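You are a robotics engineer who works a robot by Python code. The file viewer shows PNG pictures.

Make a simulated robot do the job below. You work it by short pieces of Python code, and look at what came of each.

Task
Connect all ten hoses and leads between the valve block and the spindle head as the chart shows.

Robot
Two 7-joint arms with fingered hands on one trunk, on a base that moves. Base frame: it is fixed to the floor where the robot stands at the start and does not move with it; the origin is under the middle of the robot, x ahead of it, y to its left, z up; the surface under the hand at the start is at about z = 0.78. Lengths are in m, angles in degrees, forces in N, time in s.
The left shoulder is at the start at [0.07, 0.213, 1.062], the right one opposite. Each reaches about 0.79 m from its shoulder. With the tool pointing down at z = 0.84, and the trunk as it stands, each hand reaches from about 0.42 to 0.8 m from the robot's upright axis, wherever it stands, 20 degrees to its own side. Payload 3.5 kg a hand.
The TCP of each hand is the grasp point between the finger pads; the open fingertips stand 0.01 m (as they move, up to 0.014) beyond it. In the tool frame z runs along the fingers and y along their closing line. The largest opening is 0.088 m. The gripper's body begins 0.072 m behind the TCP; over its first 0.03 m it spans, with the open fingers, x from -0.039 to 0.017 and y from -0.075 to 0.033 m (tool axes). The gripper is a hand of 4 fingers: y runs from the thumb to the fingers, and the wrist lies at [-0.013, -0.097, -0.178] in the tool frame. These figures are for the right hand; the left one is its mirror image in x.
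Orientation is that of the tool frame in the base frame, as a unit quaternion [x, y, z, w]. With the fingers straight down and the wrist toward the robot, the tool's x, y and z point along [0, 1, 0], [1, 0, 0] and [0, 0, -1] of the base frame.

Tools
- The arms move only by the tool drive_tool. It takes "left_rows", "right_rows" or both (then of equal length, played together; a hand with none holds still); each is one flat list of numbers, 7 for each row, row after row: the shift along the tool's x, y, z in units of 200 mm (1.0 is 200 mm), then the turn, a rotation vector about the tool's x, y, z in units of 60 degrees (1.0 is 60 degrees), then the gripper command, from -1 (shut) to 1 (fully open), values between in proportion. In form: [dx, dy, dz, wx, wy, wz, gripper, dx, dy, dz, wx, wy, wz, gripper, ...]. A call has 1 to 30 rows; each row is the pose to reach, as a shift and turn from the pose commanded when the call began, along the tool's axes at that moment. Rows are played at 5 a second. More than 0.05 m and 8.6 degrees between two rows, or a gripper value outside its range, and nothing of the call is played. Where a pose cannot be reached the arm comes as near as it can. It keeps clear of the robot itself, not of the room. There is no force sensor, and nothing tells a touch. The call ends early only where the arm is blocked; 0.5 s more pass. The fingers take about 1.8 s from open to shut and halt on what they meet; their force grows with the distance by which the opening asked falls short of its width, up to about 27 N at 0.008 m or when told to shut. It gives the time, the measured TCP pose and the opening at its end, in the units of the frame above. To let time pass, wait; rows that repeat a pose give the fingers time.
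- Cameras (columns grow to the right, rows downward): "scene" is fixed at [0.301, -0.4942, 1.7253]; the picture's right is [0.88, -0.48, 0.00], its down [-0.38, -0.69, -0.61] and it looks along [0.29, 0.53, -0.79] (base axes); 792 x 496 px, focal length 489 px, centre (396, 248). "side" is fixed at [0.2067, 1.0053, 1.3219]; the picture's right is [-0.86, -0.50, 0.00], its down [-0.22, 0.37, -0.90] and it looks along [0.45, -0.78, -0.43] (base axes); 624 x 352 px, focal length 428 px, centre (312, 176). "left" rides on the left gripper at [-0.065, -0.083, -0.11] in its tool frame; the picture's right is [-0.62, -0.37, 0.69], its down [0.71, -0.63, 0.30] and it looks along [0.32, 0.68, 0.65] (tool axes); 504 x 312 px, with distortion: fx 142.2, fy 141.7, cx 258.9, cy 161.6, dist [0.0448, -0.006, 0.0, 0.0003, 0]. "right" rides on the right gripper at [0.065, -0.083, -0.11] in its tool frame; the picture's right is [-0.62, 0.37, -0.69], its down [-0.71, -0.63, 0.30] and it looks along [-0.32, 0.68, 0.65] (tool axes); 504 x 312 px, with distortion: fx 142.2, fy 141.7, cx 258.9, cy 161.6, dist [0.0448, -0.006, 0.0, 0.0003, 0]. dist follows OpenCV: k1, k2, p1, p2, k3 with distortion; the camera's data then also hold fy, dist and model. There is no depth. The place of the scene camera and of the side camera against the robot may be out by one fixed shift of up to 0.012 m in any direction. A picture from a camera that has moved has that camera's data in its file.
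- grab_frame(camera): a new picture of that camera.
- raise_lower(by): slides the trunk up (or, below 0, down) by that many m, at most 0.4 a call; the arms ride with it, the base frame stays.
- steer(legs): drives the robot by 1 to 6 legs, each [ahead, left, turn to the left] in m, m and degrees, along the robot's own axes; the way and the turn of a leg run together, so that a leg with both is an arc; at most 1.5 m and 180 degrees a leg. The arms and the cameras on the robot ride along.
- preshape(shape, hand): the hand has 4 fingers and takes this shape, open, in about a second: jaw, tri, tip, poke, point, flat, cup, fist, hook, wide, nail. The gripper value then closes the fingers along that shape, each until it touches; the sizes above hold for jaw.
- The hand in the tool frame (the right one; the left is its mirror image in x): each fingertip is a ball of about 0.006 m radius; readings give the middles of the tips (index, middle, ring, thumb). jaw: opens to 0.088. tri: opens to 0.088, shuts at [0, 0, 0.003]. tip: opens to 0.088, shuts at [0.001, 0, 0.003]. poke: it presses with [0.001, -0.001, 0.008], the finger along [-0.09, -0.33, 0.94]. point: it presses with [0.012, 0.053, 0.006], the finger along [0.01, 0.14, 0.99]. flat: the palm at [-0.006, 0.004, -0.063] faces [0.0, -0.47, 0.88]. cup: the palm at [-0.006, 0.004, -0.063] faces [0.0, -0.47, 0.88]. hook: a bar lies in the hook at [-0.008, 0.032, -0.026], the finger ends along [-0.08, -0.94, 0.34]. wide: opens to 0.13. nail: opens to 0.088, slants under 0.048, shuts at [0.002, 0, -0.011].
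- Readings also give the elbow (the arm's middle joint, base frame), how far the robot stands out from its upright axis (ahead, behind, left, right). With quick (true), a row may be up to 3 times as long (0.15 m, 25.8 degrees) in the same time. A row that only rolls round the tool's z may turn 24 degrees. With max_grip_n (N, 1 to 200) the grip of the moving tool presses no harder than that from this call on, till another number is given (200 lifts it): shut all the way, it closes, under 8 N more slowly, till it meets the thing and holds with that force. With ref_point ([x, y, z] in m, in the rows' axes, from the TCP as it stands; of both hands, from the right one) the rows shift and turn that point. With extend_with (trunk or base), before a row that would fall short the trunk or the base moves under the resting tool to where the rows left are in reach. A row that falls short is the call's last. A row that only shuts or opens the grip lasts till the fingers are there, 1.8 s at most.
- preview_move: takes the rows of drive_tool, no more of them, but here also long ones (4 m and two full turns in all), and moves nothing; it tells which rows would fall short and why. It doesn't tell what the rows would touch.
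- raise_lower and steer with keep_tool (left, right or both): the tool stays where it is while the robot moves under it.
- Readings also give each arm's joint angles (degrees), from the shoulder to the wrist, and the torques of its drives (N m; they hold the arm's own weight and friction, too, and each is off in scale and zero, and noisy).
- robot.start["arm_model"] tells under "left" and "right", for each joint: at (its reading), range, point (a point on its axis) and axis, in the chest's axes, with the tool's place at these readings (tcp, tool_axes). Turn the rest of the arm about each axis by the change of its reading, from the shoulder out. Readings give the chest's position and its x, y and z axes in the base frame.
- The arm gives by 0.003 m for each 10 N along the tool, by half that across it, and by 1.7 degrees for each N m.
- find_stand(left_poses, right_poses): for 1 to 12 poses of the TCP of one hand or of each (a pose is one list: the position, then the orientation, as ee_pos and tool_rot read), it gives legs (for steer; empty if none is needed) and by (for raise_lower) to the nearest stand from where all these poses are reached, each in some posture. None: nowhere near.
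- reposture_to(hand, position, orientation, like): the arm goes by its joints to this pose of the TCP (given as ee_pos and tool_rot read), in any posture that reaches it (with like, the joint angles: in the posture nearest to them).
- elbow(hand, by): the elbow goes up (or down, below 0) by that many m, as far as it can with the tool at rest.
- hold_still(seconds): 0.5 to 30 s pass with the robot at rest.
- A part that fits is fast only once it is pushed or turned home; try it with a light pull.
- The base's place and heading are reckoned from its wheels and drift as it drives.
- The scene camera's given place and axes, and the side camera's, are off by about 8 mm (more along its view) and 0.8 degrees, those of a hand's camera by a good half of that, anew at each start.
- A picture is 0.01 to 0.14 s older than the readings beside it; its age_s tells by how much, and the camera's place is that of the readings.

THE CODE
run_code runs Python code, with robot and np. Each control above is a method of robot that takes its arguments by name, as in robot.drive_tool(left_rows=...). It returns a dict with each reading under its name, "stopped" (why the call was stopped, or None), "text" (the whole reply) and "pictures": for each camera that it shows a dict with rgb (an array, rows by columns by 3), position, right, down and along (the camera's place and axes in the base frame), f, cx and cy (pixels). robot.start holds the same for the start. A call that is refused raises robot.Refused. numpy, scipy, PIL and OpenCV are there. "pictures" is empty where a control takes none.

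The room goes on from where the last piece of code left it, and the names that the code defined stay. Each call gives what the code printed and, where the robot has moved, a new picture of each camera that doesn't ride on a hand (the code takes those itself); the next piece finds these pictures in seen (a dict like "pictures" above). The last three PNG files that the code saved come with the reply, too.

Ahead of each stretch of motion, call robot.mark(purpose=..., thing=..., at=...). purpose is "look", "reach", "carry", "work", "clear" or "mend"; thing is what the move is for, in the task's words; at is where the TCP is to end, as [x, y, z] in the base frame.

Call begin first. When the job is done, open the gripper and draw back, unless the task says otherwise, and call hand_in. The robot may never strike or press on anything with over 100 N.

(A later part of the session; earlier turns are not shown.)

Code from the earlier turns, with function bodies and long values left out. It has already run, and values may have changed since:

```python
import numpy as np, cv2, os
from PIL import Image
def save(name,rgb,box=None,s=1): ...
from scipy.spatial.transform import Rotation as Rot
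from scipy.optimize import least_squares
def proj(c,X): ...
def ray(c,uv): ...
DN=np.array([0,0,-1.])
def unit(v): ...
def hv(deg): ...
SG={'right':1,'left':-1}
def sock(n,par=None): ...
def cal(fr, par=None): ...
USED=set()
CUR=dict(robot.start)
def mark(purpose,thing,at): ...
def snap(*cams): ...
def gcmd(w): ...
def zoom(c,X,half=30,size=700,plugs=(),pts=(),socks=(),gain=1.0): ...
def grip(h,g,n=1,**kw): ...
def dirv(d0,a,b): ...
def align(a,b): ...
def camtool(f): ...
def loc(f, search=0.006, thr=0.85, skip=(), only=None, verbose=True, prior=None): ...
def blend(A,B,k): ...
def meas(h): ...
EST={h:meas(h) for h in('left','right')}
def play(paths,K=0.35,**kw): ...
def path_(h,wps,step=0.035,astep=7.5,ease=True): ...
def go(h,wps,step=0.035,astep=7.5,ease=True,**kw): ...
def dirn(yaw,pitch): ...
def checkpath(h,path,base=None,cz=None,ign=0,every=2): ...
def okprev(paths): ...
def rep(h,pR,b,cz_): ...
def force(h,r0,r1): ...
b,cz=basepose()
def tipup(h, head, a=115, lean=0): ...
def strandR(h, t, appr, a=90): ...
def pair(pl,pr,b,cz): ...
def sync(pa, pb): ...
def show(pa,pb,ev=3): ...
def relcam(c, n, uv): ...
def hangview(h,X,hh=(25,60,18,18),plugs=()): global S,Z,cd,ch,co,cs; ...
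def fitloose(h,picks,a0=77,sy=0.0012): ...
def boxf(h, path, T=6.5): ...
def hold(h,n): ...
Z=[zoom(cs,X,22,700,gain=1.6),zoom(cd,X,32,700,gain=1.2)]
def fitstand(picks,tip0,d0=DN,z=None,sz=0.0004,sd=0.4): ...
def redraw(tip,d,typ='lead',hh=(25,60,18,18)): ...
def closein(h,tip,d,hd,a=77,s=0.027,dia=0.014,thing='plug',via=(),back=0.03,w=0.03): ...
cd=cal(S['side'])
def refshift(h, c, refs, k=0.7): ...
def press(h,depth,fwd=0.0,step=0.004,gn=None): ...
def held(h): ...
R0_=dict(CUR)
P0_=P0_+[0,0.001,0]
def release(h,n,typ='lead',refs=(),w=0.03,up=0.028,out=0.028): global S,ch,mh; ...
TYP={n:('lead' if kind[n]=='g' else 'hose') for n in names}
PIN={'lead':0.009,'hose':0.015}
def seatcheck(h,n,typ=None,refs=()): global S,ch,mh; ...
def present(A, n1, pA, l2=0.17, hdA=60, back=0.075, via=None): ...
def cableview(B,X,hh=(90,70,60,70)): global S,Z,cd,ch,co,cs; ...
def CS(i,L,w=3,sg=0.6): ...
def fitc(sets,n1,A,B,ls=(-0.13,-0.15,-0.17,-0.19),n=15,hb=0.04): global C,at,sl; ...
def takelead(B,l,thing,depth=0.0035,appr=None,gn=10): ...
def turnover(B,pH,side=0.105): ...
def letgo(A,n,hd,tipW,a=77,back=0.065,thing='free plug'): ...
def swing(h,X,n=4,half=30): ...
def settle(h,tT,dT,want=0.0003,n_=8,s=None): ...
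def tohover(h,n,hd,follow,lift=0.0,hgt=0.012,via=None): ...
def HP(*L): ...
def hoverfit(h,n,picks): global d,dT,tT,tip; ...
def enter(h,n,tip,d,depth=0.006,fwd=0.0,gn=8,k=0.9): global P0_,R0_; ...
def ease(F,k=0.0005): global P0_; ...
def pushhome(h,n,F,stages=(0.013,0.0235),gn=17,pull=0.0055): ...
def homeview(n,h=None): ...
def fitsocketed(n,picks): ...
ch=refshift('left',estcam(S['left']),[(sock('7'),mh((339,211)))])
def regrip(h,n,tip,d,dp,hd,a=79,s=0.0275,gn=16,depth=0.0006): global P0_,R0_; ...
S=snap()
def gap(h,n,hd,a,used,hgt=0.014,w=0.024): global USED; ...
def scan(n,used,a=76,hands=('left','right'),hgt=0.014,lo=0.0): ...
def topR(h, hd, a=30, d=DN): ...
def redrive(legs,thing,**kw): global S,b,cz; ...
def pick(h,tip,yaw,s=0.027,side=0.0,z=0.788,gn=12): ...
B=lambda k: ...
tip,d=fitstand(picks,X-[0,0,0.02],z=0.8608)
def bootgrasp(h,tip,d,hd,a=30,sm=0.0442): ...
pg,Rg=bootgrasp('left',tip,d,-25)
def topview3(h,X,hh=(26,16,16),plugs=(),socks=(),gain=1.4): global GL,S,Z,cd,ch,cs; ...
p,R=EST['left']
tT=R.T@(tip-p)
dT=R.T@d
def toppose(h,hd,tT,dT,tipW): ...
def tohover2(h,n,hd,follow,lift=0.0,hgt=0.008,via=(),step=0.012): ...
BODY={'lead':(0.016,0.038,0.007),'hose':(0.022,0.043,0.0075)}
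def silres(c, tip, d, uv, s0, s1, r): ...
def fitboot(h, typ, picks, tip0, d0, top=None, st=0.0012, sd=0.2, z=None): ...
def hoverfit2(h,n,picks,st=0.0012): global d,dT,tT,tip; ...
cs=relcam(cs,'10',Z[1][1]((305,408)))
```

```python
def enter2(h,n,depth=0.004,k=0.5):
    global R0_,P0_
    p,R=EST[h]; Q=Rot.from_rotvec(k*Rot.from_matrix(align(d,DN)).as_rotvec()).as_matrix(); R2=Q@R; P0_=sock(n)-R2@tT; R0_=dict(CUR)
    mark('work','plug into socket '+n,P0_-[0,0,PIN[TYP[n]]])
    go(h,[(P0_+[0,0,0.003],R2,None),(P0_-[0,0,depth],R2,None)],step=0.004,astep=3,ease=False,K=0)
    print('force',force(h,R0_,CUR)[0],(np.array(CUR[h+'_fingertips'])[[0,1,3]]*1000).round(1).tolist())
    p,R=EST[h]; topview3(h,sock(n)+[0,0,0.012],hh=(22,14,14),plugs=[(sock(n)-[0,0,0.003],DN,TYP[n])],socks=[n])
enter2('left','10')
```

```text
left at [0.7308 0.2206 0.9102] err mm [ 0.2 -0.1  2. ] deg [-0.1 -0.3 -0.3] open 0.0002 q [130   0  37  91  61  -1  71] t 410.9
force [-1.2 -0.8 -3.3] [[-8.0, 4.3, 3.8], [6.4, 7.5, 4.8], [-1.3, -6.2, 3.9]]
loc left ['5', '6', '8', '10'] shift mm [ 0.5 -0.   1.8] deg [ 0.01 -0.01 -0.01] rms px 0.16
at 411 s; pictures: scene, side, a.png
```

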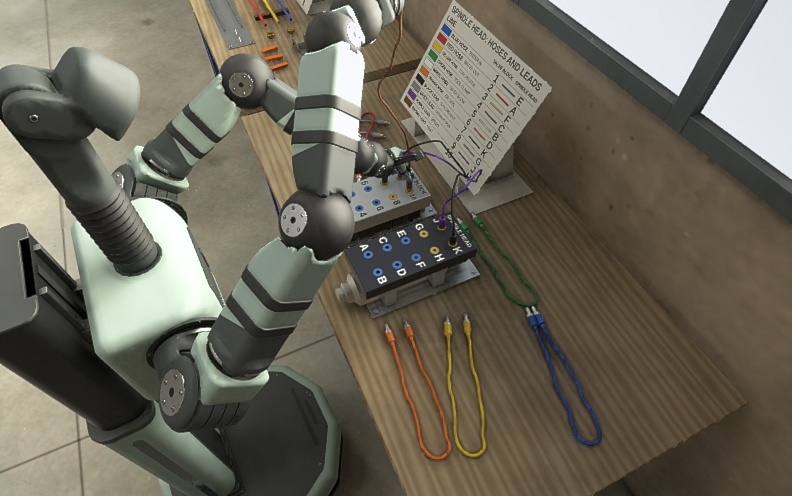

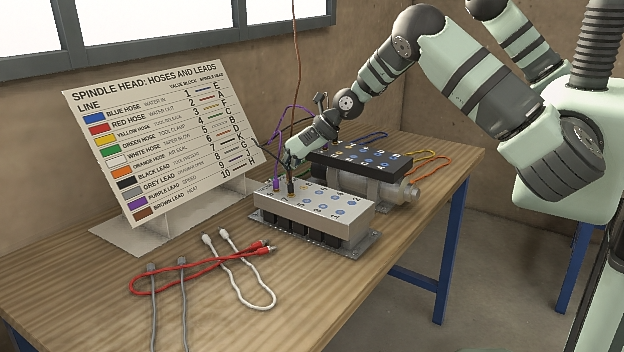

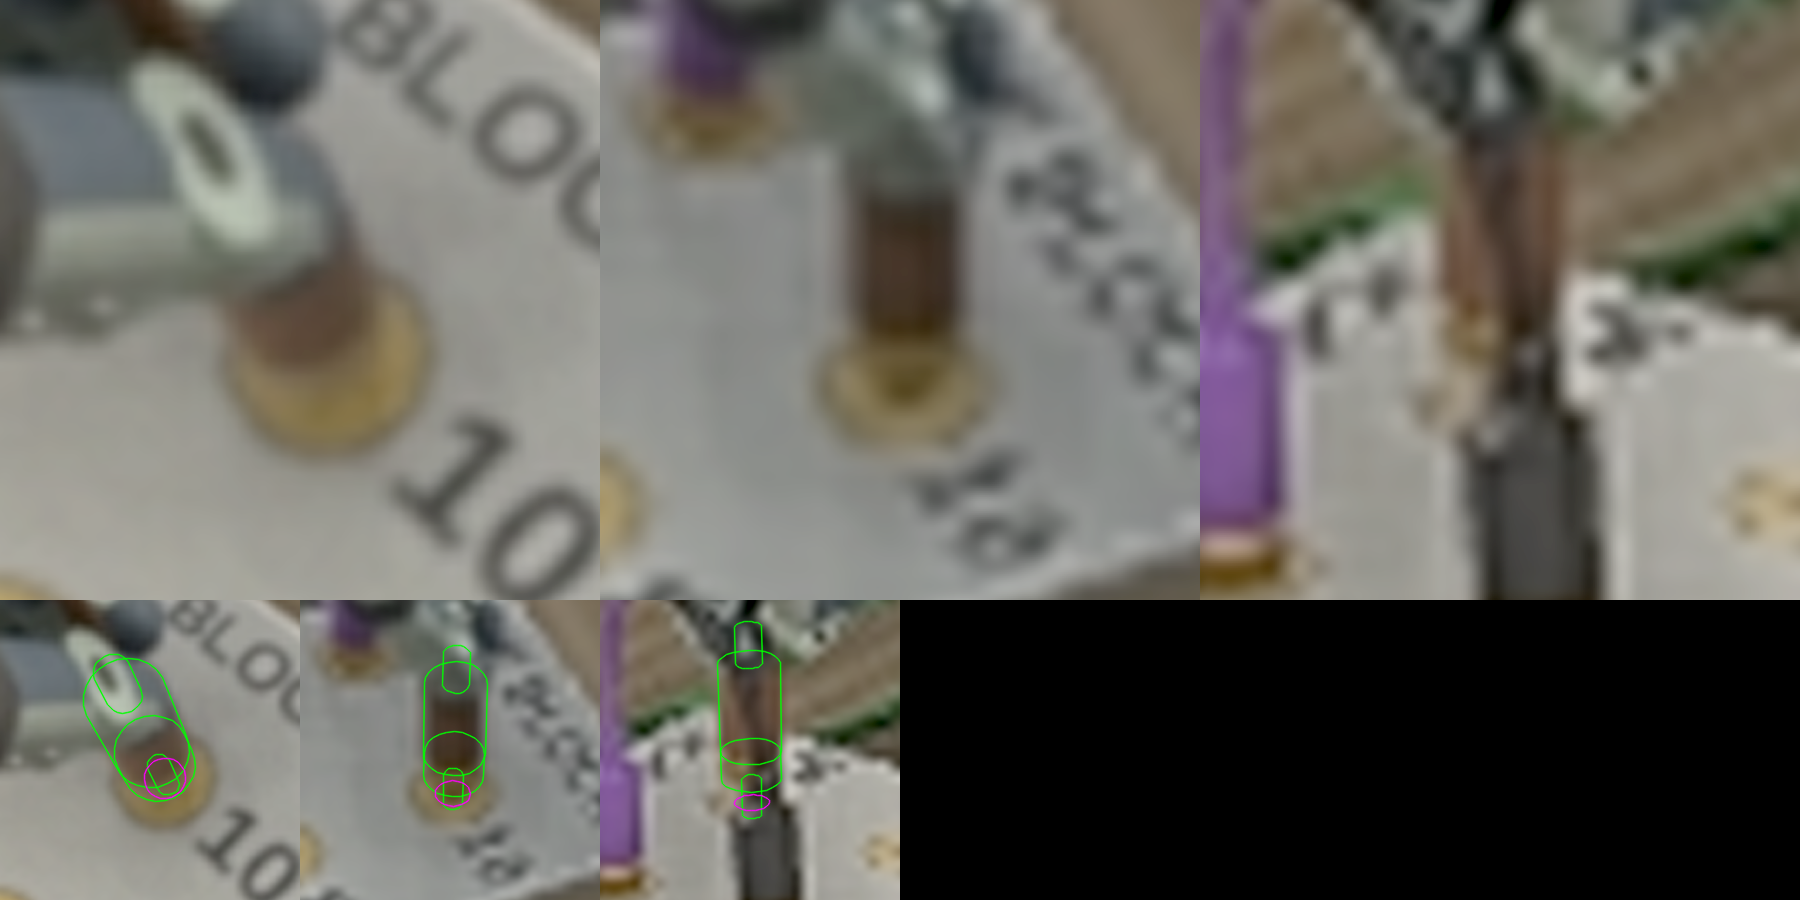

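```python
F,dep=press('left',0.012)
def depthview(h,n,dp):
    global S,ch,cs,cd,Z,GL
    S=snap(); GL=loc(S[h],thr=0.85,skip=(n,),verbose=False); ch=cal(GL); cs=cal(S['scene']); cd=cal(S['side']); X=sock(n)+[0,0,0.014]; CC=list(zip((ch,cs,cd),(22,14,14)))
    Z=[zoom(c,X,k,600,gain=1.4) for c,k in CC]
    save('a.png',np.hstack([zoom(c,X,k,300,gain=1.4,plugs=pl)[0] for c,k in CC for pl in((),[(sock(n)-[0,0,dp],DN,TYP[n])])]))
depthview('left','10',0.006)
```

```text
cmd 12 force [-2.5 -1.5 -8.8] depth [-1.2 -1.   6.4] open 0.0002 [[-8.7, 3.6, 4.7], [7.0, 6.3, 5.0], [-1.3, -6.2, 3.9]] t 412.2
at 413 s; pictures: scene, side, a.png
```

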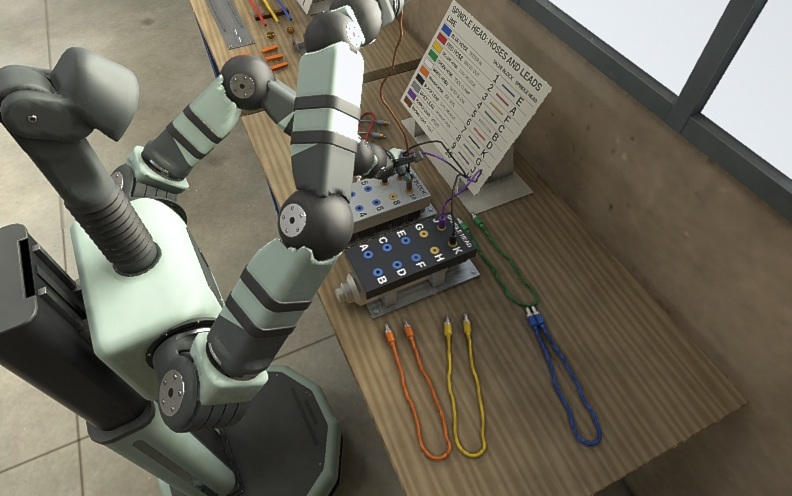

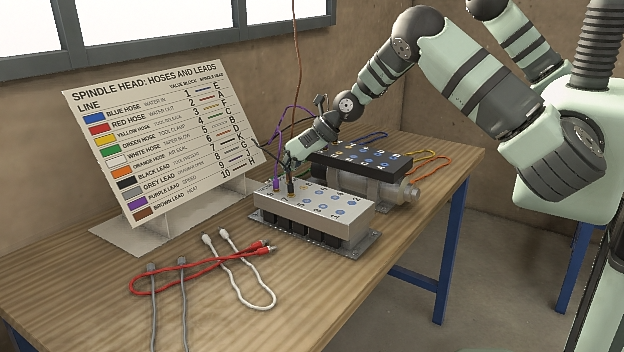

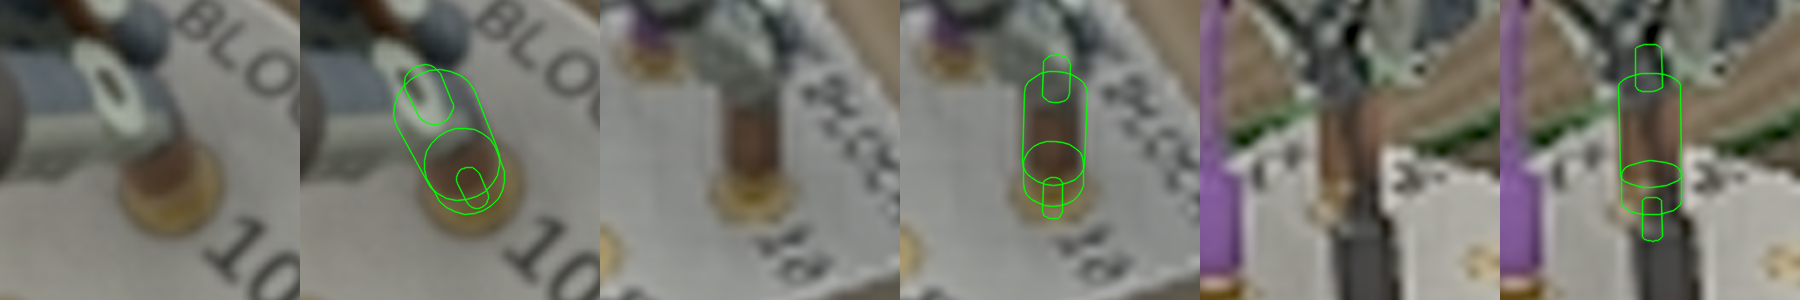

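```python
ease(F); F,dep=press('left',0.021); depthview('left','10',0.009)
```

```text
cmd 21 force [ -1.4  -0.7 -13.4] depth [-1.  -0.8 11.2] open 0.0002 [[-7.8, 2.5, 3.3], [7.0, 6.0, 3.6], [-1.2, -6.1, 4.0]] t 416.4
at 416 s; pictures: scene, side, a.png
```

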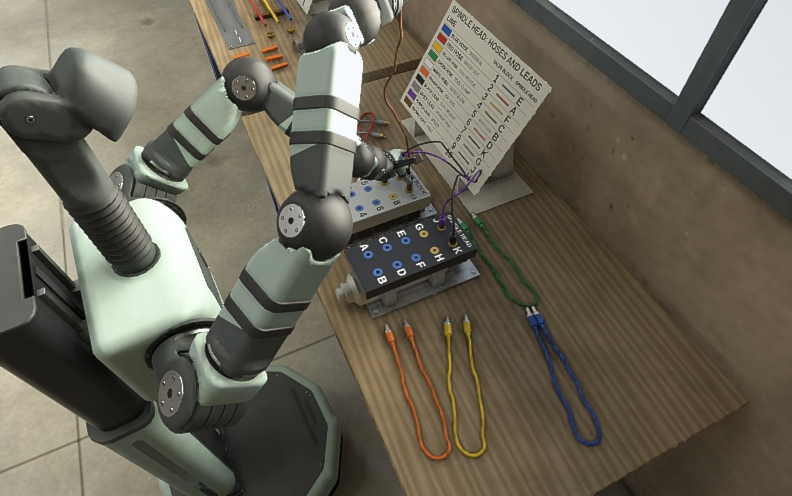

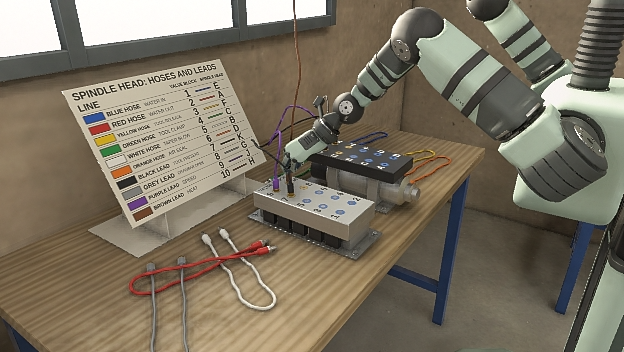

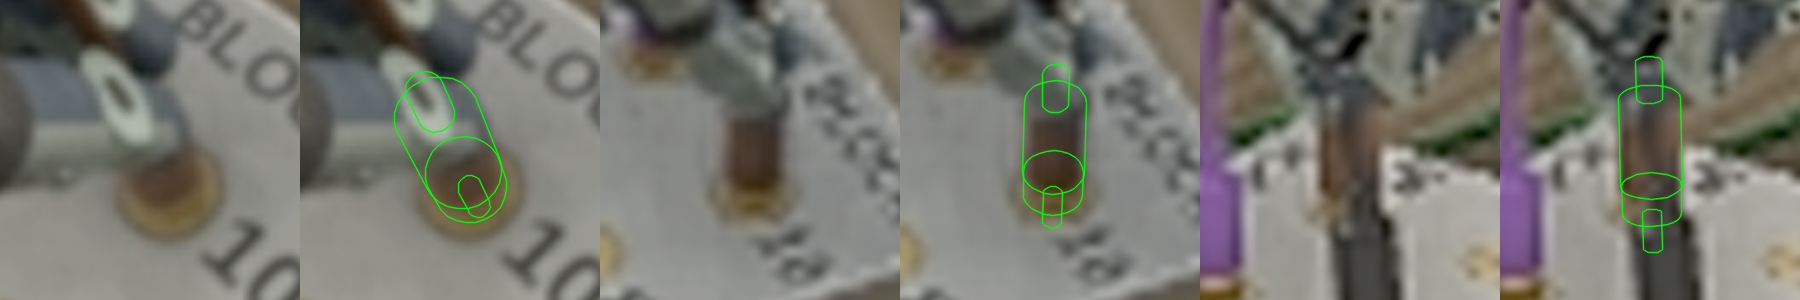

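```python
F,dep=press('left',0.026,step=0.005); depthview('left','10',0.009); im1=np.array(Image.open('a.png'))
F,dep=press('left',0.004,step=0.007); depthview('left','10',0.009); save('a.png',np.vstack([im1,np.array(Image.open('a.png'))]))
```

```text
cmd 26 force [ -2.1  -1.7 -19.1] depth [-1.1 -0.4 11.2] open 0.0002 [[-8.4, 1.5, 3.1], [7.3, 5.0, 3.6], [-0.9, -8.1, 4.3]] t 417.1
cmd 4 force [ 0.6 -0.1  4.9] depth [-1.8  0.   6.8] open 0.0002 [[-8.4, 1.5, 3.1], [7.7, 4.9, 4.0], [-0.6, -7.0, 4.0]] t 418.4
at 418 s; pictures: scene, side, a.png
```

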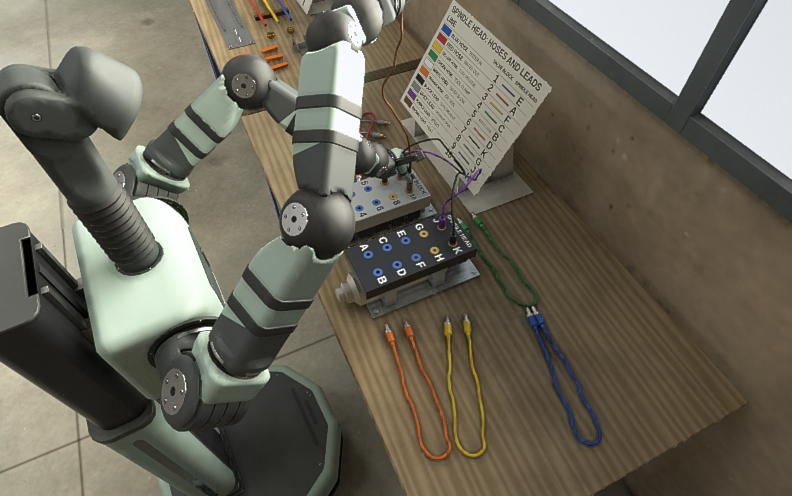

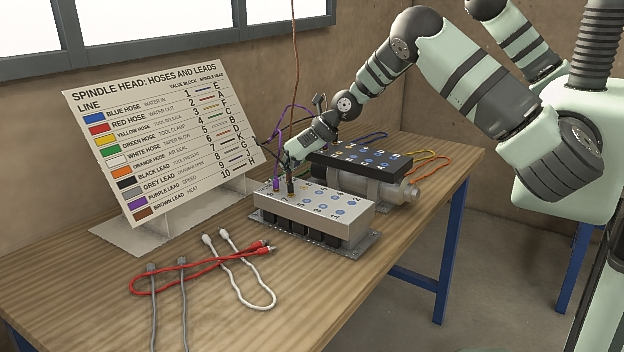

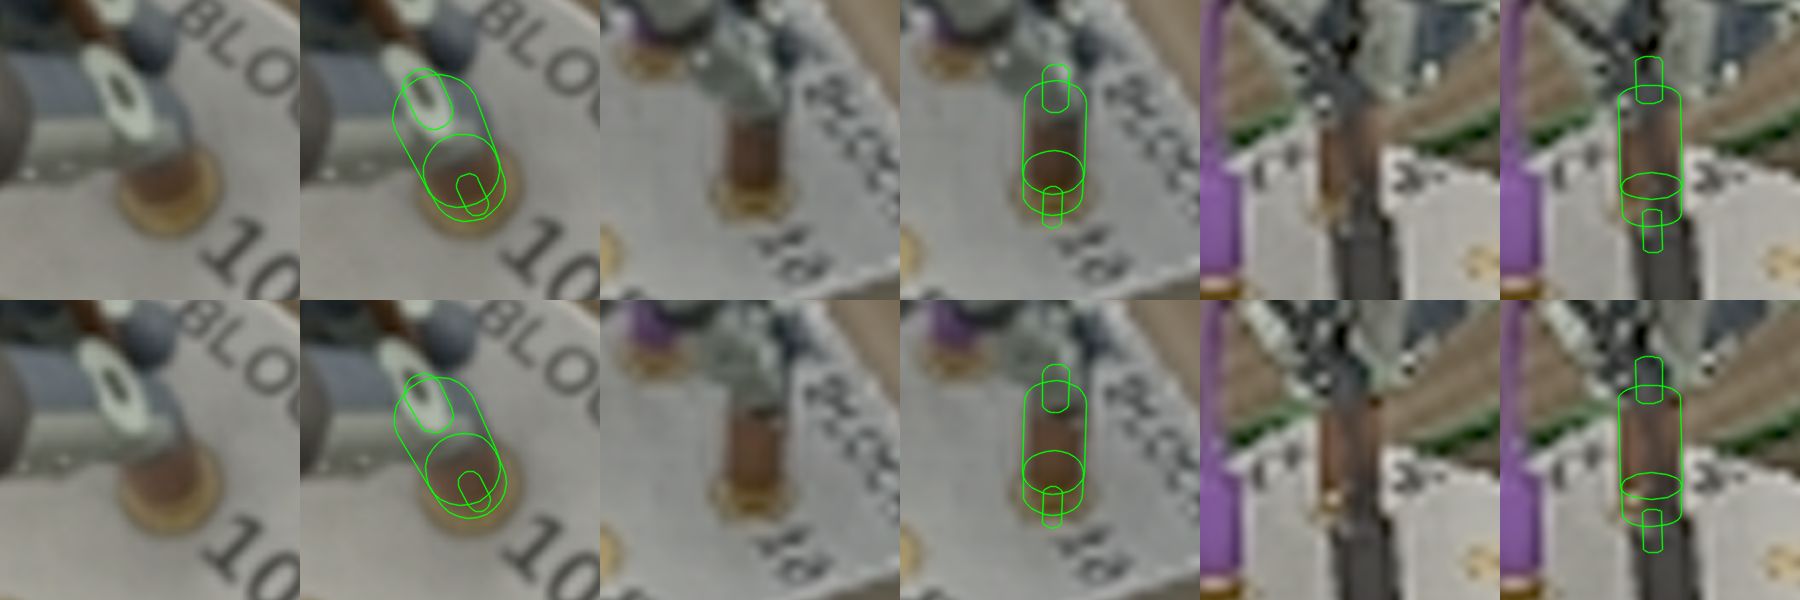

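```python
USED.add('10')
tipH=sock('H')+[-0.01,0,0.01]
for nm,ap,t in (('dn',DN,dirn(-90,0)),('dn20',DN,dirn(-90,-20)),('dn20y',DN,dirn(-110,-20)),('p65',dirn(-20,-65),dirn(-110,-15)),('p55',dirn(-30,-55),dirn(-120,-15))):
    RB=strandR('left',t,ap); pB=tipH+[0,0,0.2]-0.05*unit(t*[1,1,0])
    for hd in (25,55,85):
        pa_=bootgrasp('right',tipH,DN,hd); print(nm,hd,*pair((pB,RB),pa_,b,cz))
```

```text
dn 25 L m17 e0.000 R m14 e0.000 gap 0.011 th/cam [148.  -5.  53.  72.  59. -32. -11.] [141.  -8.  46. 102.  66.  -7.  82.]
dn 55 L m17 e0.000 R m30 e0.000 gap 0.020 th1/cam [148.  -5.  53.  72.  59. -32. -11.] [139.  13.  49. 113.  53.  12.  50.]
dn 85 L m17 e0.000 R m28 e0.000 gap 0.048 th1/cam [148.  -5.  53.  72.  59. -32. -11.] [142.  23.  35. 112.  18.   4.  11.]
dn20 25 L m0 e0.015 R m14 e0.000 gap 0.010 fa1/fa2 [149. -23.  38.  57.  64. -45. -24.] [141.  -8.  46. 102.  66.  -7.  82.]
dn20 55 L m0 e0.015 R m30 e0.000 gap 0.020 th1/cam [149. -23.  38.  57.  64. -45. -24.] [139.  13.  49. 113.  53.  12.  50.]
dn20 85 L m0 e0.015 R m28 e0.000 gap 0.025 cam/j5 [149. -23.  38.  57.  64. -45. -24.] [142.  23.  35. 112.  18.   4.  11.]
dn20y 25 L m11 e0.000 R m14 e0.000 gap 0.015 th1/cam [147. -12.  51.  65.  60. -30. -39.] [141.  -8.  46. 102.  66.  -7.  82.]
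dn20y 55 L m11 e0.000 R m30 e0.000 gap 0.013 cam/j5 [147. -12.  51.  65.  60. -30. -39.] [139.  13.  49. 113.  53.  12.  50.]
dn20y 85 L m11 e0.000 R m28 e0.000 gap 0.046 cam/j5 [147. -12.  51.  65.  60. -30. -39.] [142.  23.  35. 112.  18.   4.  11.]
p65 25 L m26 e0.000 R m14 e0.000 gap -0.004 cam/wrist [141.  11.  69.  98.  57.  14. -29.] [141.  -8.  46. 102.  66.  -7.  82.]
p65 55 L m26 e0.000 R m30 e0.000 gap -0.009 cam/j5 [141.  11.  69.  98.  57.  14. -29.] [139.  13.  49. 113.  53.  12.  50.]
p65 85 L m26 e0.000 R m28 e0.000 gap 0.033 cam/cam [141.  11.  69.  98.  57.  14. -29.] [142.  23.  35. 112.  18.   4.  11.]
p55 25 L m37 e0.000 R m14 e0.000 gap -0.036 cam/wrist [132.  25.  74. 106.  43.  27. -48.] [141.  -8.  46. 102.  66.  -7.  82.]
p55 55 L m37 e0.000 R m30 e0.000 gap 0.018 cam/wrist [132.  25.  74. 106.  43.  27. -48.] [139.  13.  49. 113.  53.  12.  50.]
p55 85 L m37 e0.000 R m28 e0.000 gap 0.030 cam/cam [132.  25.  74. 106.  43.  27. -48.] [142.  23.  35. 112.  18.   4.  11.]
at 418 s; pictures: none, as the robot has not moved
```

```python
def present2(A,n1,pA,hdB,l2=0.17,hdA=60,back=0.075,dz=0.0):
    B='left' if A=='right' else 'right'; sB=SG[B]; bo=sock(n1)+[0,0,0.04]; u=unit(pA-bo); t=unit(u+[0,0,0.2])
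    X=pA-l2*unit(u+[0,0,0.45]); Rg=strandR(B,t,dirn(55*sB,-33)); pre=X-back*Rg[:,2]
    pB,RB=EST[B]; p1=pB-0.035*hv(hdB)+[0,0,0.02]; mid=np.array([min(p1[0],pre[0])-0.025,0.65*p1[1]+0.35*pre[1],0.35*p1[2]+0.65*pre[2]+0.01])
    pb=path_(B,[(p1,RB,None),(mid,blend((pB,RB),(pB,Rg),0.55)[1],None),(pre,Rg,gcmd(0.045))],step=0.028,astep=7)
    p,R=EST[A]; pm=0.5*(p+pA); pm=bo+unit(pm-bo)*0.5*(np.linalg.norm(p-bo)+np.linalg.norm(pA-bo))
    pa=hold(A,2)+boxf(A,path_(A,[(pm,None,None),(pA,tipup(A,-hdA*sB,92),None)],step=0.033,ease=False),4)
    checkpath(B,pb,ign=3); checkpath(A,pa); P={A:pa,B:pb}; show(P['left'],P['right'],5)
    return P,X,pre
mark('clear','brown plug at valve socket 10',EST['left'][0]+[-0.035,0.01,0.02]); grip('left',gcmd(0.022)); EST['left']=blend(EST['left'],meas('left'),0.6)
P,X,pre=present2('right','10',np.array([0.68,-0.11,1.25]),-20)
if okprev(P):
    mark('reach','brown lead, near its free end',pre); play(P)
```

```text
left open 0.0261 tips [[-0.0075, 0.0167, 0.0028], [-0.0003, -0.0173, 0.0026]] t 419.7
left rows 15 min margin 16 ikerr 0.000 closest 0.001 ('idx1', '9', 0)
right rows 17 min margin 22 ikerr 0.000 closest 0.258 ('ringA', 'chart', 6)
0 [0.724 0.226 0.913] [0.714 0.219 1.403] d 0.491 L m22 e0.000 R m21 e0.000 gap 0.177 fa2/wrist
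5 [0.65  0.205 1.014] [0.705 0.143 1.39 ] d 0.386 L m19 e0.000 R m24 e0.000 gap 0.192 j5/wrist
10 [0.637 0.112 1.111] [ 0.69  -0.001  1.336] d 0.257 L m19 e0.000 R m25 e0.000 gap 0.177 cam/flange
15 [0.658 0.03  1.14 ] [ 0.68  -0.104  1.255] d 0.179 L m29 e0.000 R m0 e0.014 gap 0.147 idx/th
16 [0.658 0.03  1.14 ] [ 0.68 -0.11  1.25] d 0.180 L m29 e0.000 R m0 e0.006 gap 0.147 idx/th
right at [ 0.6812 -0.1101  1.2501] err mm [ 1.2 -0.1  0.1] deg [0.2 0.2 0.2] open 0.0045 q [117  66 102 112  41  15  24] t 424.9
left at [0.6581 0.0288 1.1399] err mm [-0.3 -1.4  0. ] deg [0.2 0.1 0.2] open 0.0441 q [150  18  57 117  35  33  41] t 424.9
at 425 s; pictures: scene, side
```

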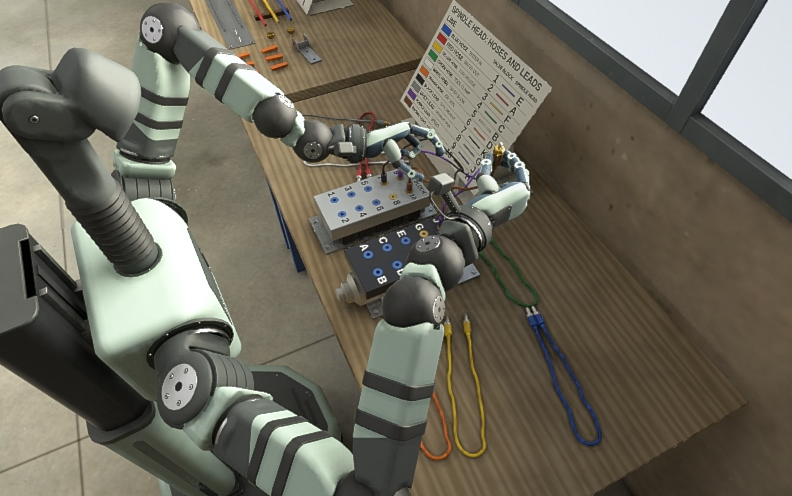

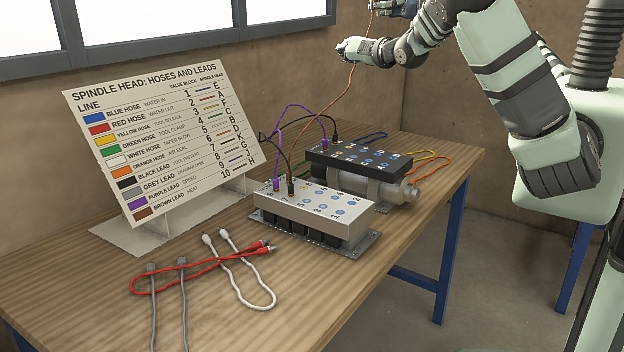

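```python
cableview('left',X)
```

```text
at 425 s; pictures: a.png
```

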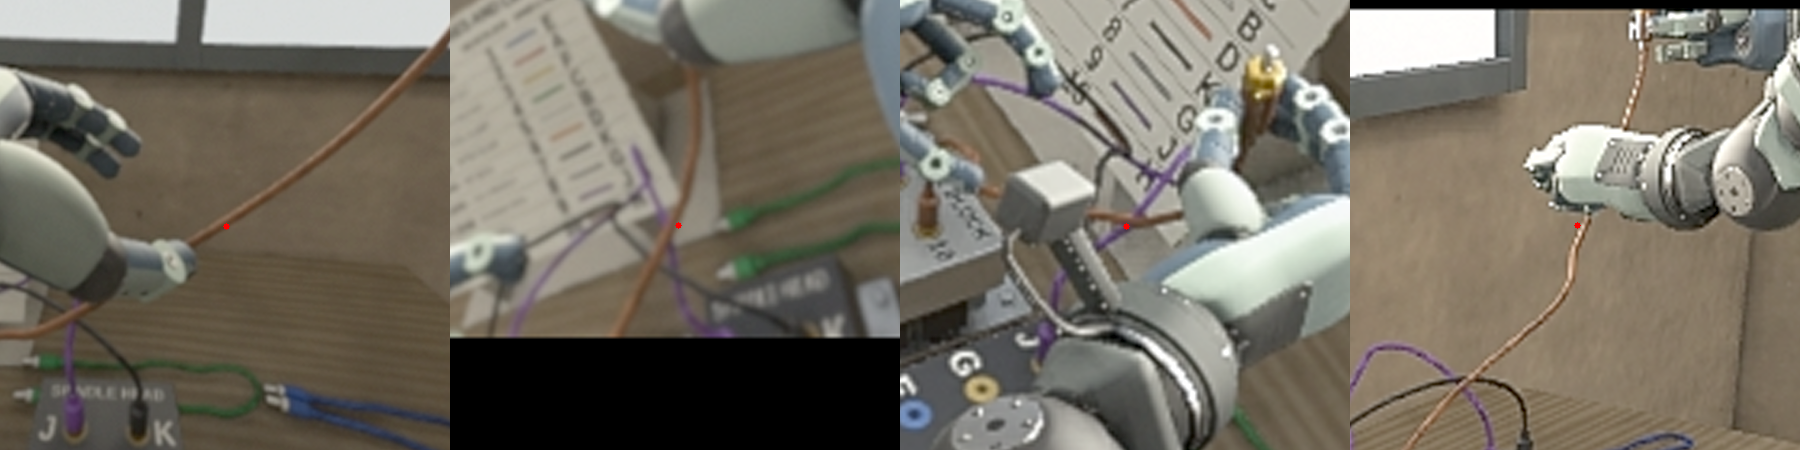

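```python
import inspect
fitc([CS(0,[(195,243),(240,214),(290,183),(340,145),(390,97),(430,55),(15,333),(50,325),(85,303)],3),
      CS(1,[(694,80),(692,140),(684,190),(665,240),(645,280),(622,325)],3),
      CS(2,[(1095,214),(1130,220),(1170,216)],2),
      CS(3,[(1642,55),(1634,95),(1626,120),(1584,230),(1572,270),(1555,305),(1510,345),(1460,388),(1415,440)],2)],'10','right','left')
save('b.png',np.hstack([S['scene']['rgb'][:352,100:724],S['side']['rgb']]))
```

```text
cable res [ 0.5  0.5  0.3 -0.1 -0.1 -0.2 -0.3 -0.   1.2  0.1 -0.1 -0.2 -0.3  0.5  0.  -0.4 -0.5  0.1  0.3  0.   0.3 -0.5 -0.2 -2.1 -0.6  0.4  0.1]
length 0.4847820179446634
-0.13 [ 0.6851 -0.0368  1.1228] [ 0.06 -0.78  0.62] tool [-23.1  -4.7  69.9] [-0.96  0.01  0.29] sd [-0.6 -1.1 -1.9]
-0.15 [ 0.6839 -0.0203  1.1105] [ 0.05 -0.82  0.58] tool [-3.7 -4.6 63.3] [-0.94 -0.02  0.34] sd [-0.7 -1.1 -2. ]
-0.17 [ 0.683  -0.0053  1.0997] [ 0.06 -0.79  0.61] tool [13.7 -4.2 57.1] [-0.95  0.    0.3 ] sd [-0.6 -0.9 -1.7]
-0.19 [0.6813 0.0088 1.0858] [ 0.12 -0.6   0.79] tool [33.1 -5.9 52.6] [-0.98  0.18  0.12] sd [-0.4 -0.7 -2.3]
at 425 s; pictures: a.png, b.png
```

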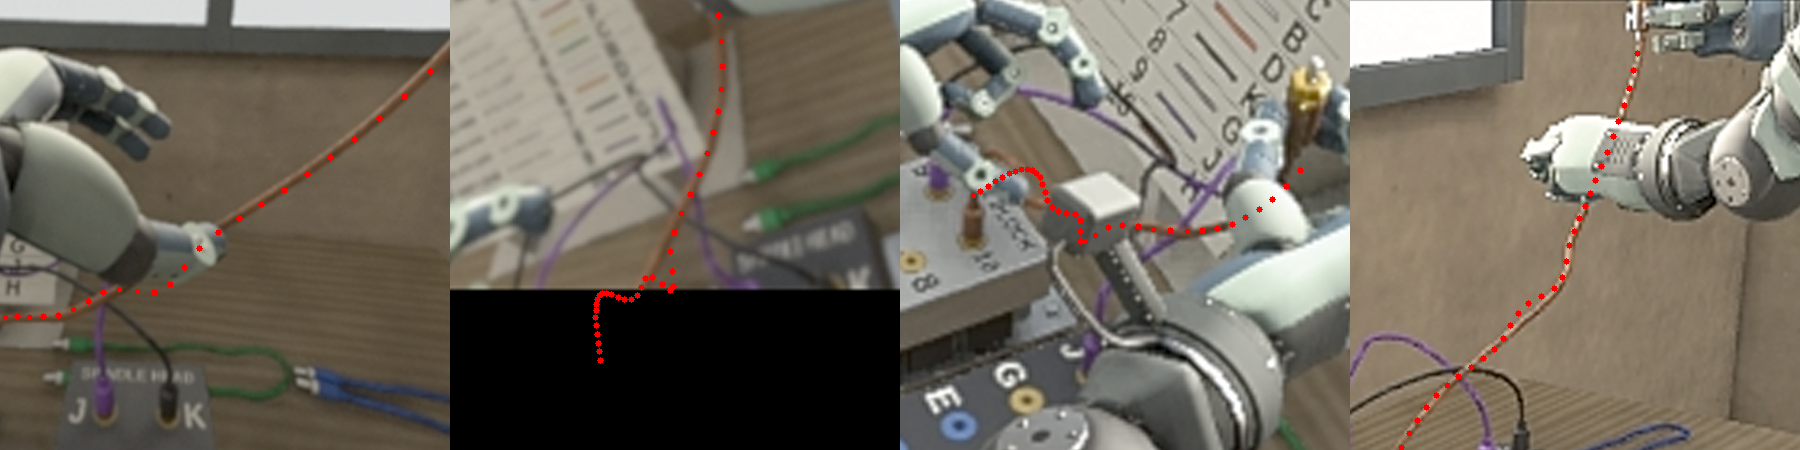

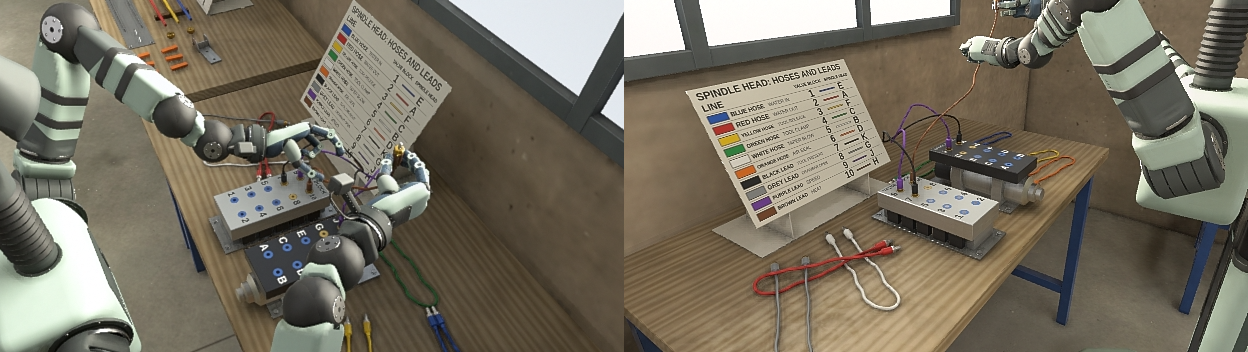

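```python
sets=[CS(0,[(195,243),(240,214),(290,183),(340,145),(390,97),(430,55),(15,333),(50,325),(85,303)],3),
      CS(1,[(694,80),(692,140),(684,190),(665,240),(645,280)],3),
      CS(2,[(1130,225),(1170,218),(1060,222),(1035,205)],2),
      CS(3,[(1642,55),(1634,95),(1626,120),(1584,230),(1572,270),(1555,305),(1510,345),(1460,388),(1415,440)],2)]
Z0=Z
save('b.png',np.hstack([z[0] for z in Z]))
fitc(sets,'10','right','left',n=8)
```

```text
cable res [ 1.9  0.8  0.1 -0.3 -0.1  0.1 -0.5  0.1  2.3  0.3 -0.2 -0.1  0.4  1.1 -2.2 -0.1 -4.   0.1  0.1  0.   0.3 -0.  -1.4 -3.4  0.1  0.3  1.1]
length 0.4849335826387797
-0.13 [ 0.6862 -0.0357  1.1206] [ 0.05 -0.77  0.64] tool [-20.7  -4.2  70.6] [-0.96  0.01  0.28] sd [-0.4 -0.8 -1.4]
-0.15 [ 0.6845 -0.0203  1.109 ] [ 0.13 -0.81  0.57] tool [-2.4 -4.7 64.2] [-0.92  0.04  0.38] sd [-0.6 -0.8 -1.4]
-0.17 [ 0.6813 -0.0028  1.0977] [ 0.17 -0.84  0.51] tool [16.6 -5.6 55.4] [-0.89  0.04  0.45] sd [-0.8 -0.8 -1.5]
-0.19 [0.6781 0.0138 1.0881] [ 0.15 -0.86  0.49] tool [33.9 -6.2 46.3] [-0.88  0.02  0.47] sd [-1.  -0.9 -1.8]
at 425 s; pictures: b.png, a.png
```

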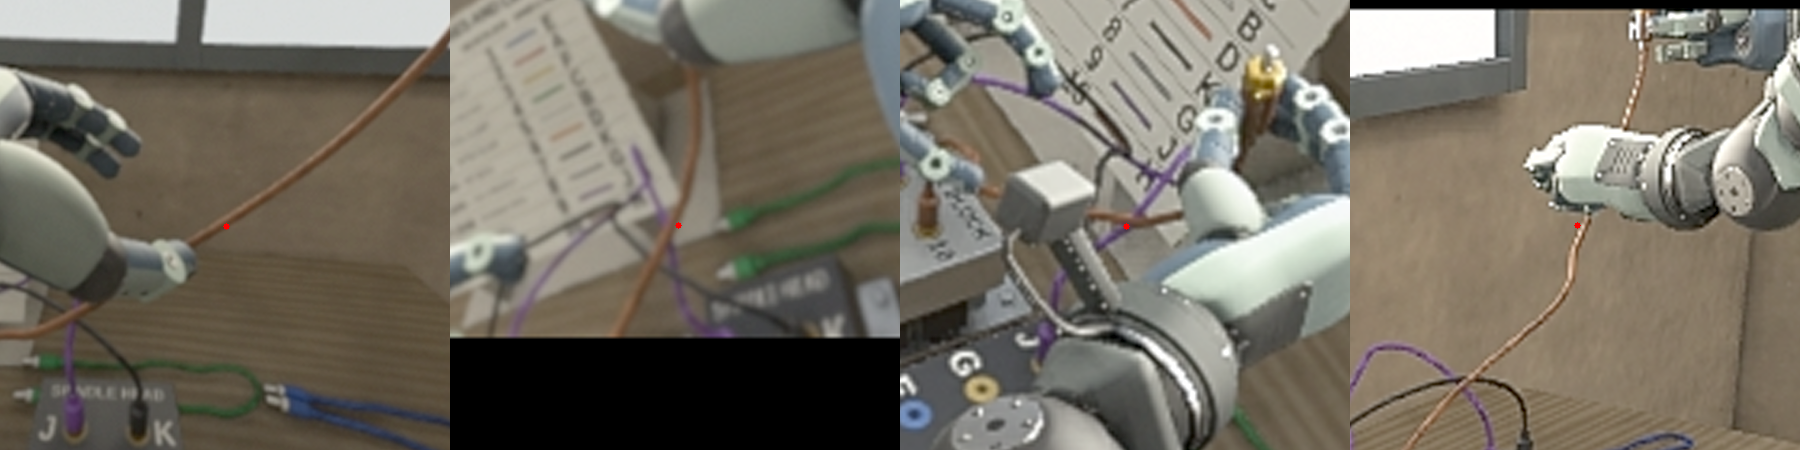

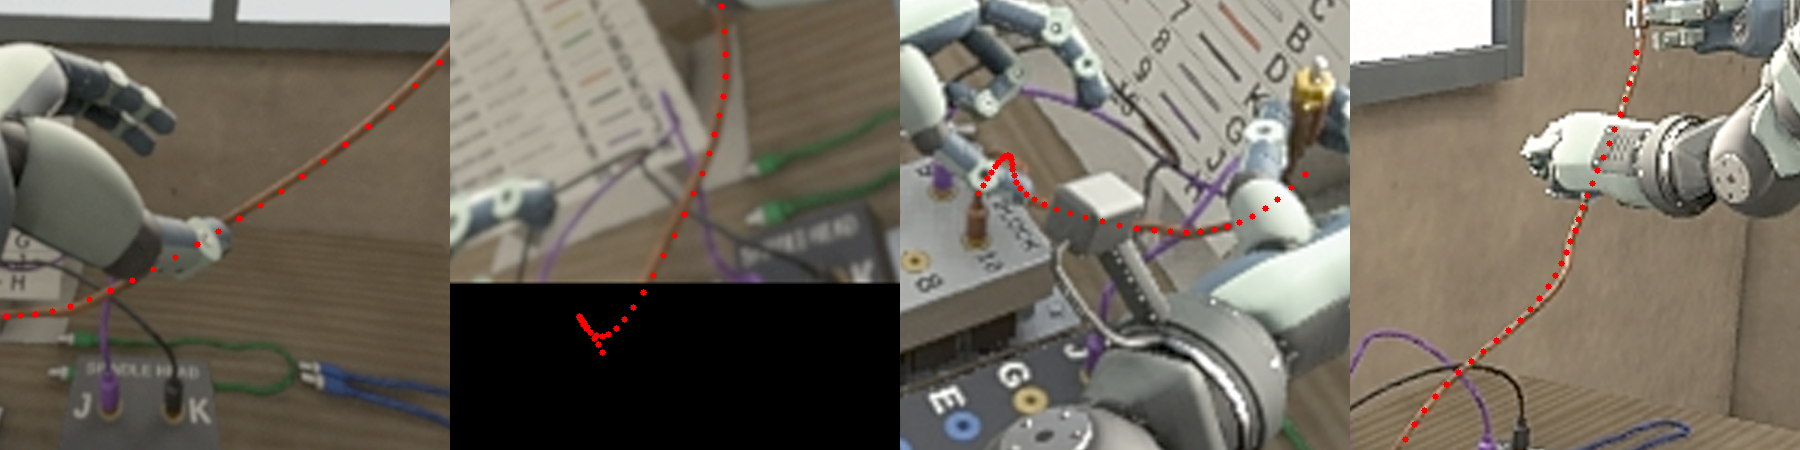

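```python
takelead('left',-0.155,'brown lead')
spot=(sock('E')+sock('F')+sock('G')+sock('H'))/4; print(spot,sock('H'))
RH=strandR('left',dirn(-120,-15),dirn(-30,-55))
for hd in (70,80,90,100):
  for dz in (0.185,):
    pH=spot-0.05*hv(-120)+[0,0,dz]
    print(hd,pair((pH,RH),bootgrasp('right',spot,DN,hd),b,cz), rep('right',toppose('right',hd,topR('right',hd).T@(spot-bootgrasp('right',spot,DN,hd)[0]),topR('right',hd).T@DN,sock('H')-[0,0,0.009]),b,cz))
```

```text
left at [ 0.6839 -0.0174  1.1047] err mm [-0.1 -0.8 -1.2] deg [0.2 0.1 0.1] open 0.029 q [150  -5  58  94  51   8  41] t 426.8
left open 0.0 tips [[-0.0072, 0.0009, 0.0027], [-0.001, -0.0055, 0.0016]] t 428.5
[0.655  0.0399 0.8964] [0.6752 0.0134 0.8964]
70 ('L m30 e0.000 R m29 e0.000 gap 0.016 cam/cam', array([130.,  30.,  73., 114.,  41.,  30., -49.]), array([136.,  18.,  49., 115.,  42.,  15.,  33.])) m31 0.003 idx1/K
80 ('L m30 e0.000 R m30 e0.000 gap 0.020 cam/cam', array([130.,  30.,  73., 114.,  41.,  30., -49.]), array([138.,  21.,  43., 114.,  29.,  11.,  19.])) m31 -0.000 idx1/K
90 ('L m30 e0.000 R m30 e0.000 gap 0.029 cam/cam', array([130.,  30.,  73., 114.,  41.,  30., -49.]), array([139.,  22.,  37., 112.,  17.,   5.,   8.])) m30 -0.005 idx2/K
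100 ('L m30 e0.000 R m30 e0.000 gap 0.042 cam/cam', array([130.,  30.,  73., 114.,  41.,  30., -49.]), array([139.,  22.,  31., 108.,   6.,  -3.,  -1.])) m31 -0.006 idx2/K
at 429 s; pictures: scene, side, a.png
```

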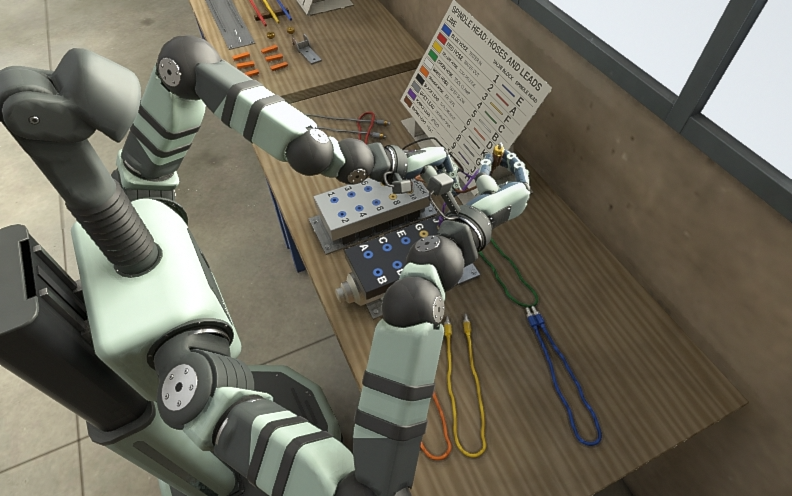

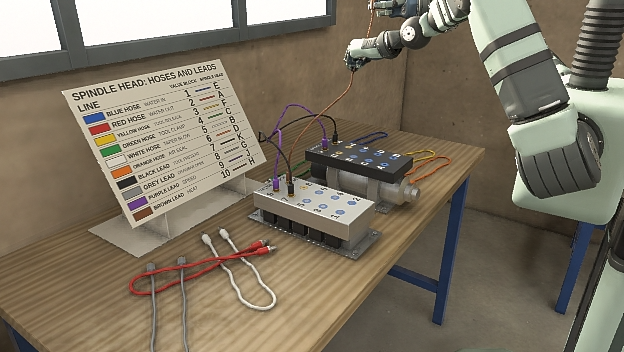

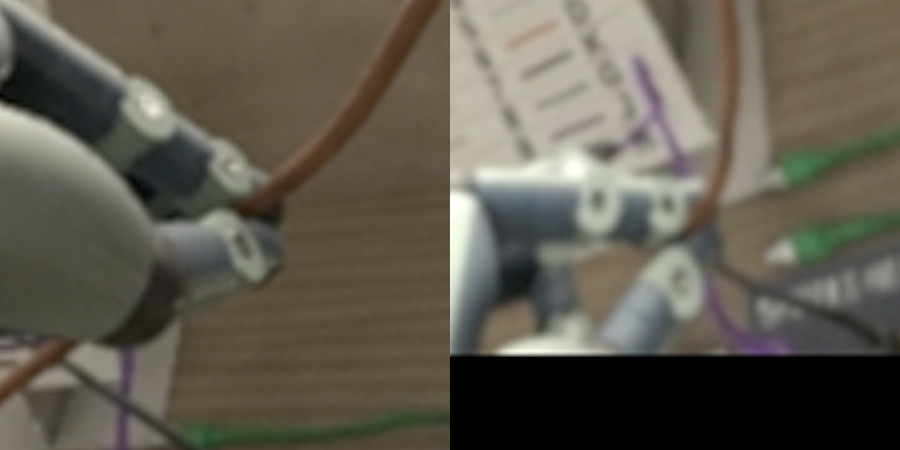

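```python
print(CUR['left_fingertips'],CUR['right_fingertips'])
def turn2(B,spot,hdA,tyaw,ayaw,dz=0.235,side=0.11,back=0.085,hdr=None,tp=-15,ap=-55):
    A='left' if B=='right' else 'right'; RH=strandR(B,dirn(tyaw,tp),dirn(ayaw,ap)); pH=spot-0.05*hv(tyaw)+[0,0,dz]; pA,RA=EST[A]
    end=pH+side*hv(0.5*(tyaw+hdA-180*SG[A]))+[0,0,-0.02]; mid=0.5*(pA+end); c=0.5*(EST[B][0]+pH); mid=c+unit(mid-c)*0.135
    RE=tipup(A,hdA if hdr is None else hdr,92)
    P={B:path_(B,[(pH,RH,None)],step=0.02,astep=7.5),A:path_(A,[(mid,None,None),(end,RE,None)],step=0.02)}
    P['left'],P['right']=sync(P['left'],P['right']); show(P['left'],P['right'],3); return P,pH
P,pH=turn2('left',spot,82,-120,-30,hdr=70)
print(okprev(P))
```

```text
[[-0.0072, 0.0009, 0.0027], [0.0072, 0.002, 0.0022], [0.0214, -0.0057, -0.0467], [-0.001, -0.0055, 0.0016]] [[0.0084, 0.0078, 0.0028], [-0.007, 0.007, 0.003], [-0.0208, -0.0035, -0.0551], [0.0011, -0.0133, 0.0029]]
0 [ 0.684 -0.013  1.107] [ 0.678 -0.107  1.244] d 0.167 L m23 e0.000 R m0 e0.008 gap 0.075 cam/th2
3 [0.683 0.017 1.114] [ 0.663 -0.086  1.201] d 0.136 L m26 e0.000 R m0 e0.009 gap 0.078 cam/th2
6 [0.681 0.049 1.123] [ 0.652 -0.057  1.156] d 0.115 L m31 e0.000 R m4 e0.000 gap 0.084 idx3/th
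9 [0.68  0.079 1.13 ] [ 0.645 -0.026  1.117] d 0.111 L m35 e0.000 R m15 e0.000 gap 0.080 idx1/idx
10 [0.68  0.083 1.131] [ 0.644 -0.021  1.111] d 0.112 L m35 e0.000 R m15 e0.000 gap 0.080 idx1/idx
True
at 430 s; pictures: scene, side
```

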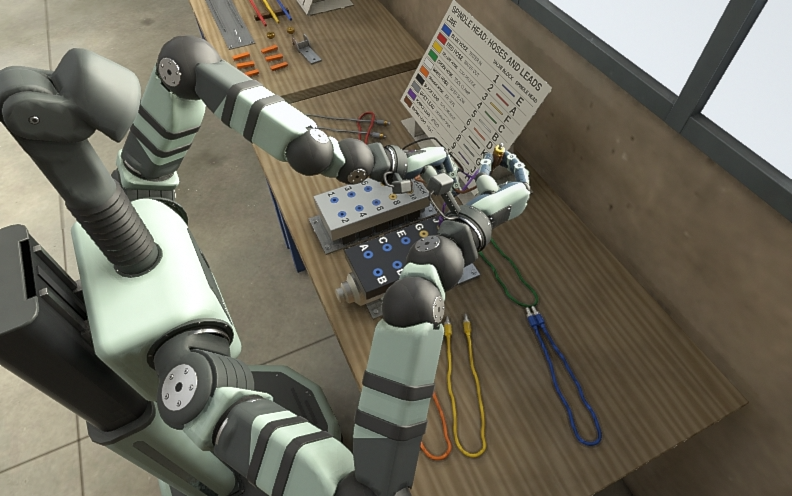

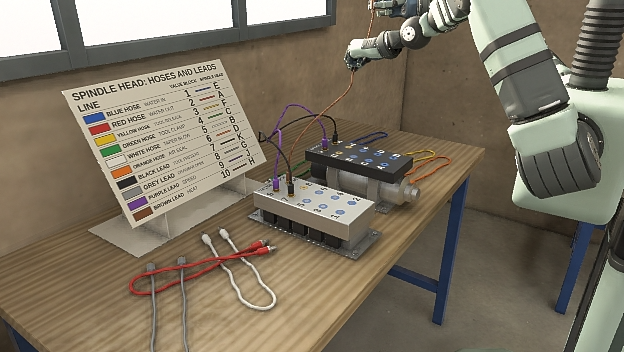

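```python
mark('carry','brown lead over the spindle head',pH); play(P)
print(CUR['left_fingertips'])
def letgo2(A,spot,hd,back=0.10,up=0.035):
    p,R=EST[A]; pg,Rg=bootgrasp(A,spot,DN,hd); pre=pg-back*hv(hd)+[0,0,up]
    p1=p-0.03*R[:,2]; mid=0.5*(p1+pre)-0.035*hv(hd)
    pa=path_(A,[(p1,R,None),(mid,blend((p,R),(p,Rg),0.5)[1],None),(pre,Rg,None)],step=0.028,astep=7.5)
    return [(x[0],x[1],gcmd(0.03)) for x in pa],pre
pa,pre=letgo2('right',spot,82); checkpath('right',pa); show(hold('left',len(pa)),pa,3)
if okprev({'right':pa}):
    mark('reach','boot of the brown plug',pre); grip('right',gcmd(0.03)); play({'right':pa})
    hangview('right',spot+[0,0,0.07],hh=(60,70,40,40))
```

```text
left at [0.68   0.0828 1.1319] err mm [-0.  -0.4  0.4] deg [-0.1  0.1 -0.3] open 0.0 q [160  16  40 112  17  16 -33] t 432.5
right at [ 0.6451 -0.0199  1.1114] err mm [0.9 0.9 0. ] deg [-0.1 -0.2 -0. ] open 0.0058 q [ 97  67  95 130  14  29  10] t 432.5
[[-0.0072, 0.0003, 0.0038], [0.0078, -0.0005, 0.001], [0.0205, -0.0042, -0.0548], [-0.0004, -0.0032, 0.0019]]
right rows 11 min margin 14 ikerr 0.000 closest 0.077 ('idx', 'K', 10)
0 [0.68  0.083 1.132] [ 0.64  -0.03   1.112] d 0.122 L m34 e0.000 R m14 e0.000 gap 0.089 idx1/idx
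3 [0.68  0.083 1.132] [ 0.633 -0.077  1.088] d 0.172 L m34 e0.000 R m6 e0.000 gap 0.140 idx1/idx
6 [0.68  0.083 1.132] [ 0.633 -0.088  1.032] d 0.203 L m34 e0.000 R m6 e0.000 gap 0.165 cam/cam
9 [0.68  0.083 1.132] [ 0.64  -0.066  0.988] d 0.211 L m34 e0.000 R m12 e0.000 gap 0.111 cam/cam
10 [0.68  0.083 1.132] [ 0.641 -0.061  0.982] d 0.211 L m34 e0.000 R m14 e0.000 gap 0.102 cam/cam
right open 0.0306 tips [[0.0071, 0.0215, 0.0026], [0.0016, -0.0224, 0.0023]] t 434.1
right at [ 0.6414 -0.0602  0.9797] err mm [ 0.5  0.4 -2.1] deg [ 0.1 -0.2 -0.2] open 0.0307 q [112  54  90 117  64  11  -7] t 437.5
loc right ['6', '8', 'A', 'C', 'D', 'E', 'F', 'H'] shift mm [-0.2 -0.1 -0.4] deg [ 0.    0.   -0.16] rms px 0.14
at 439 s; pictures: scene, side, a.png
```

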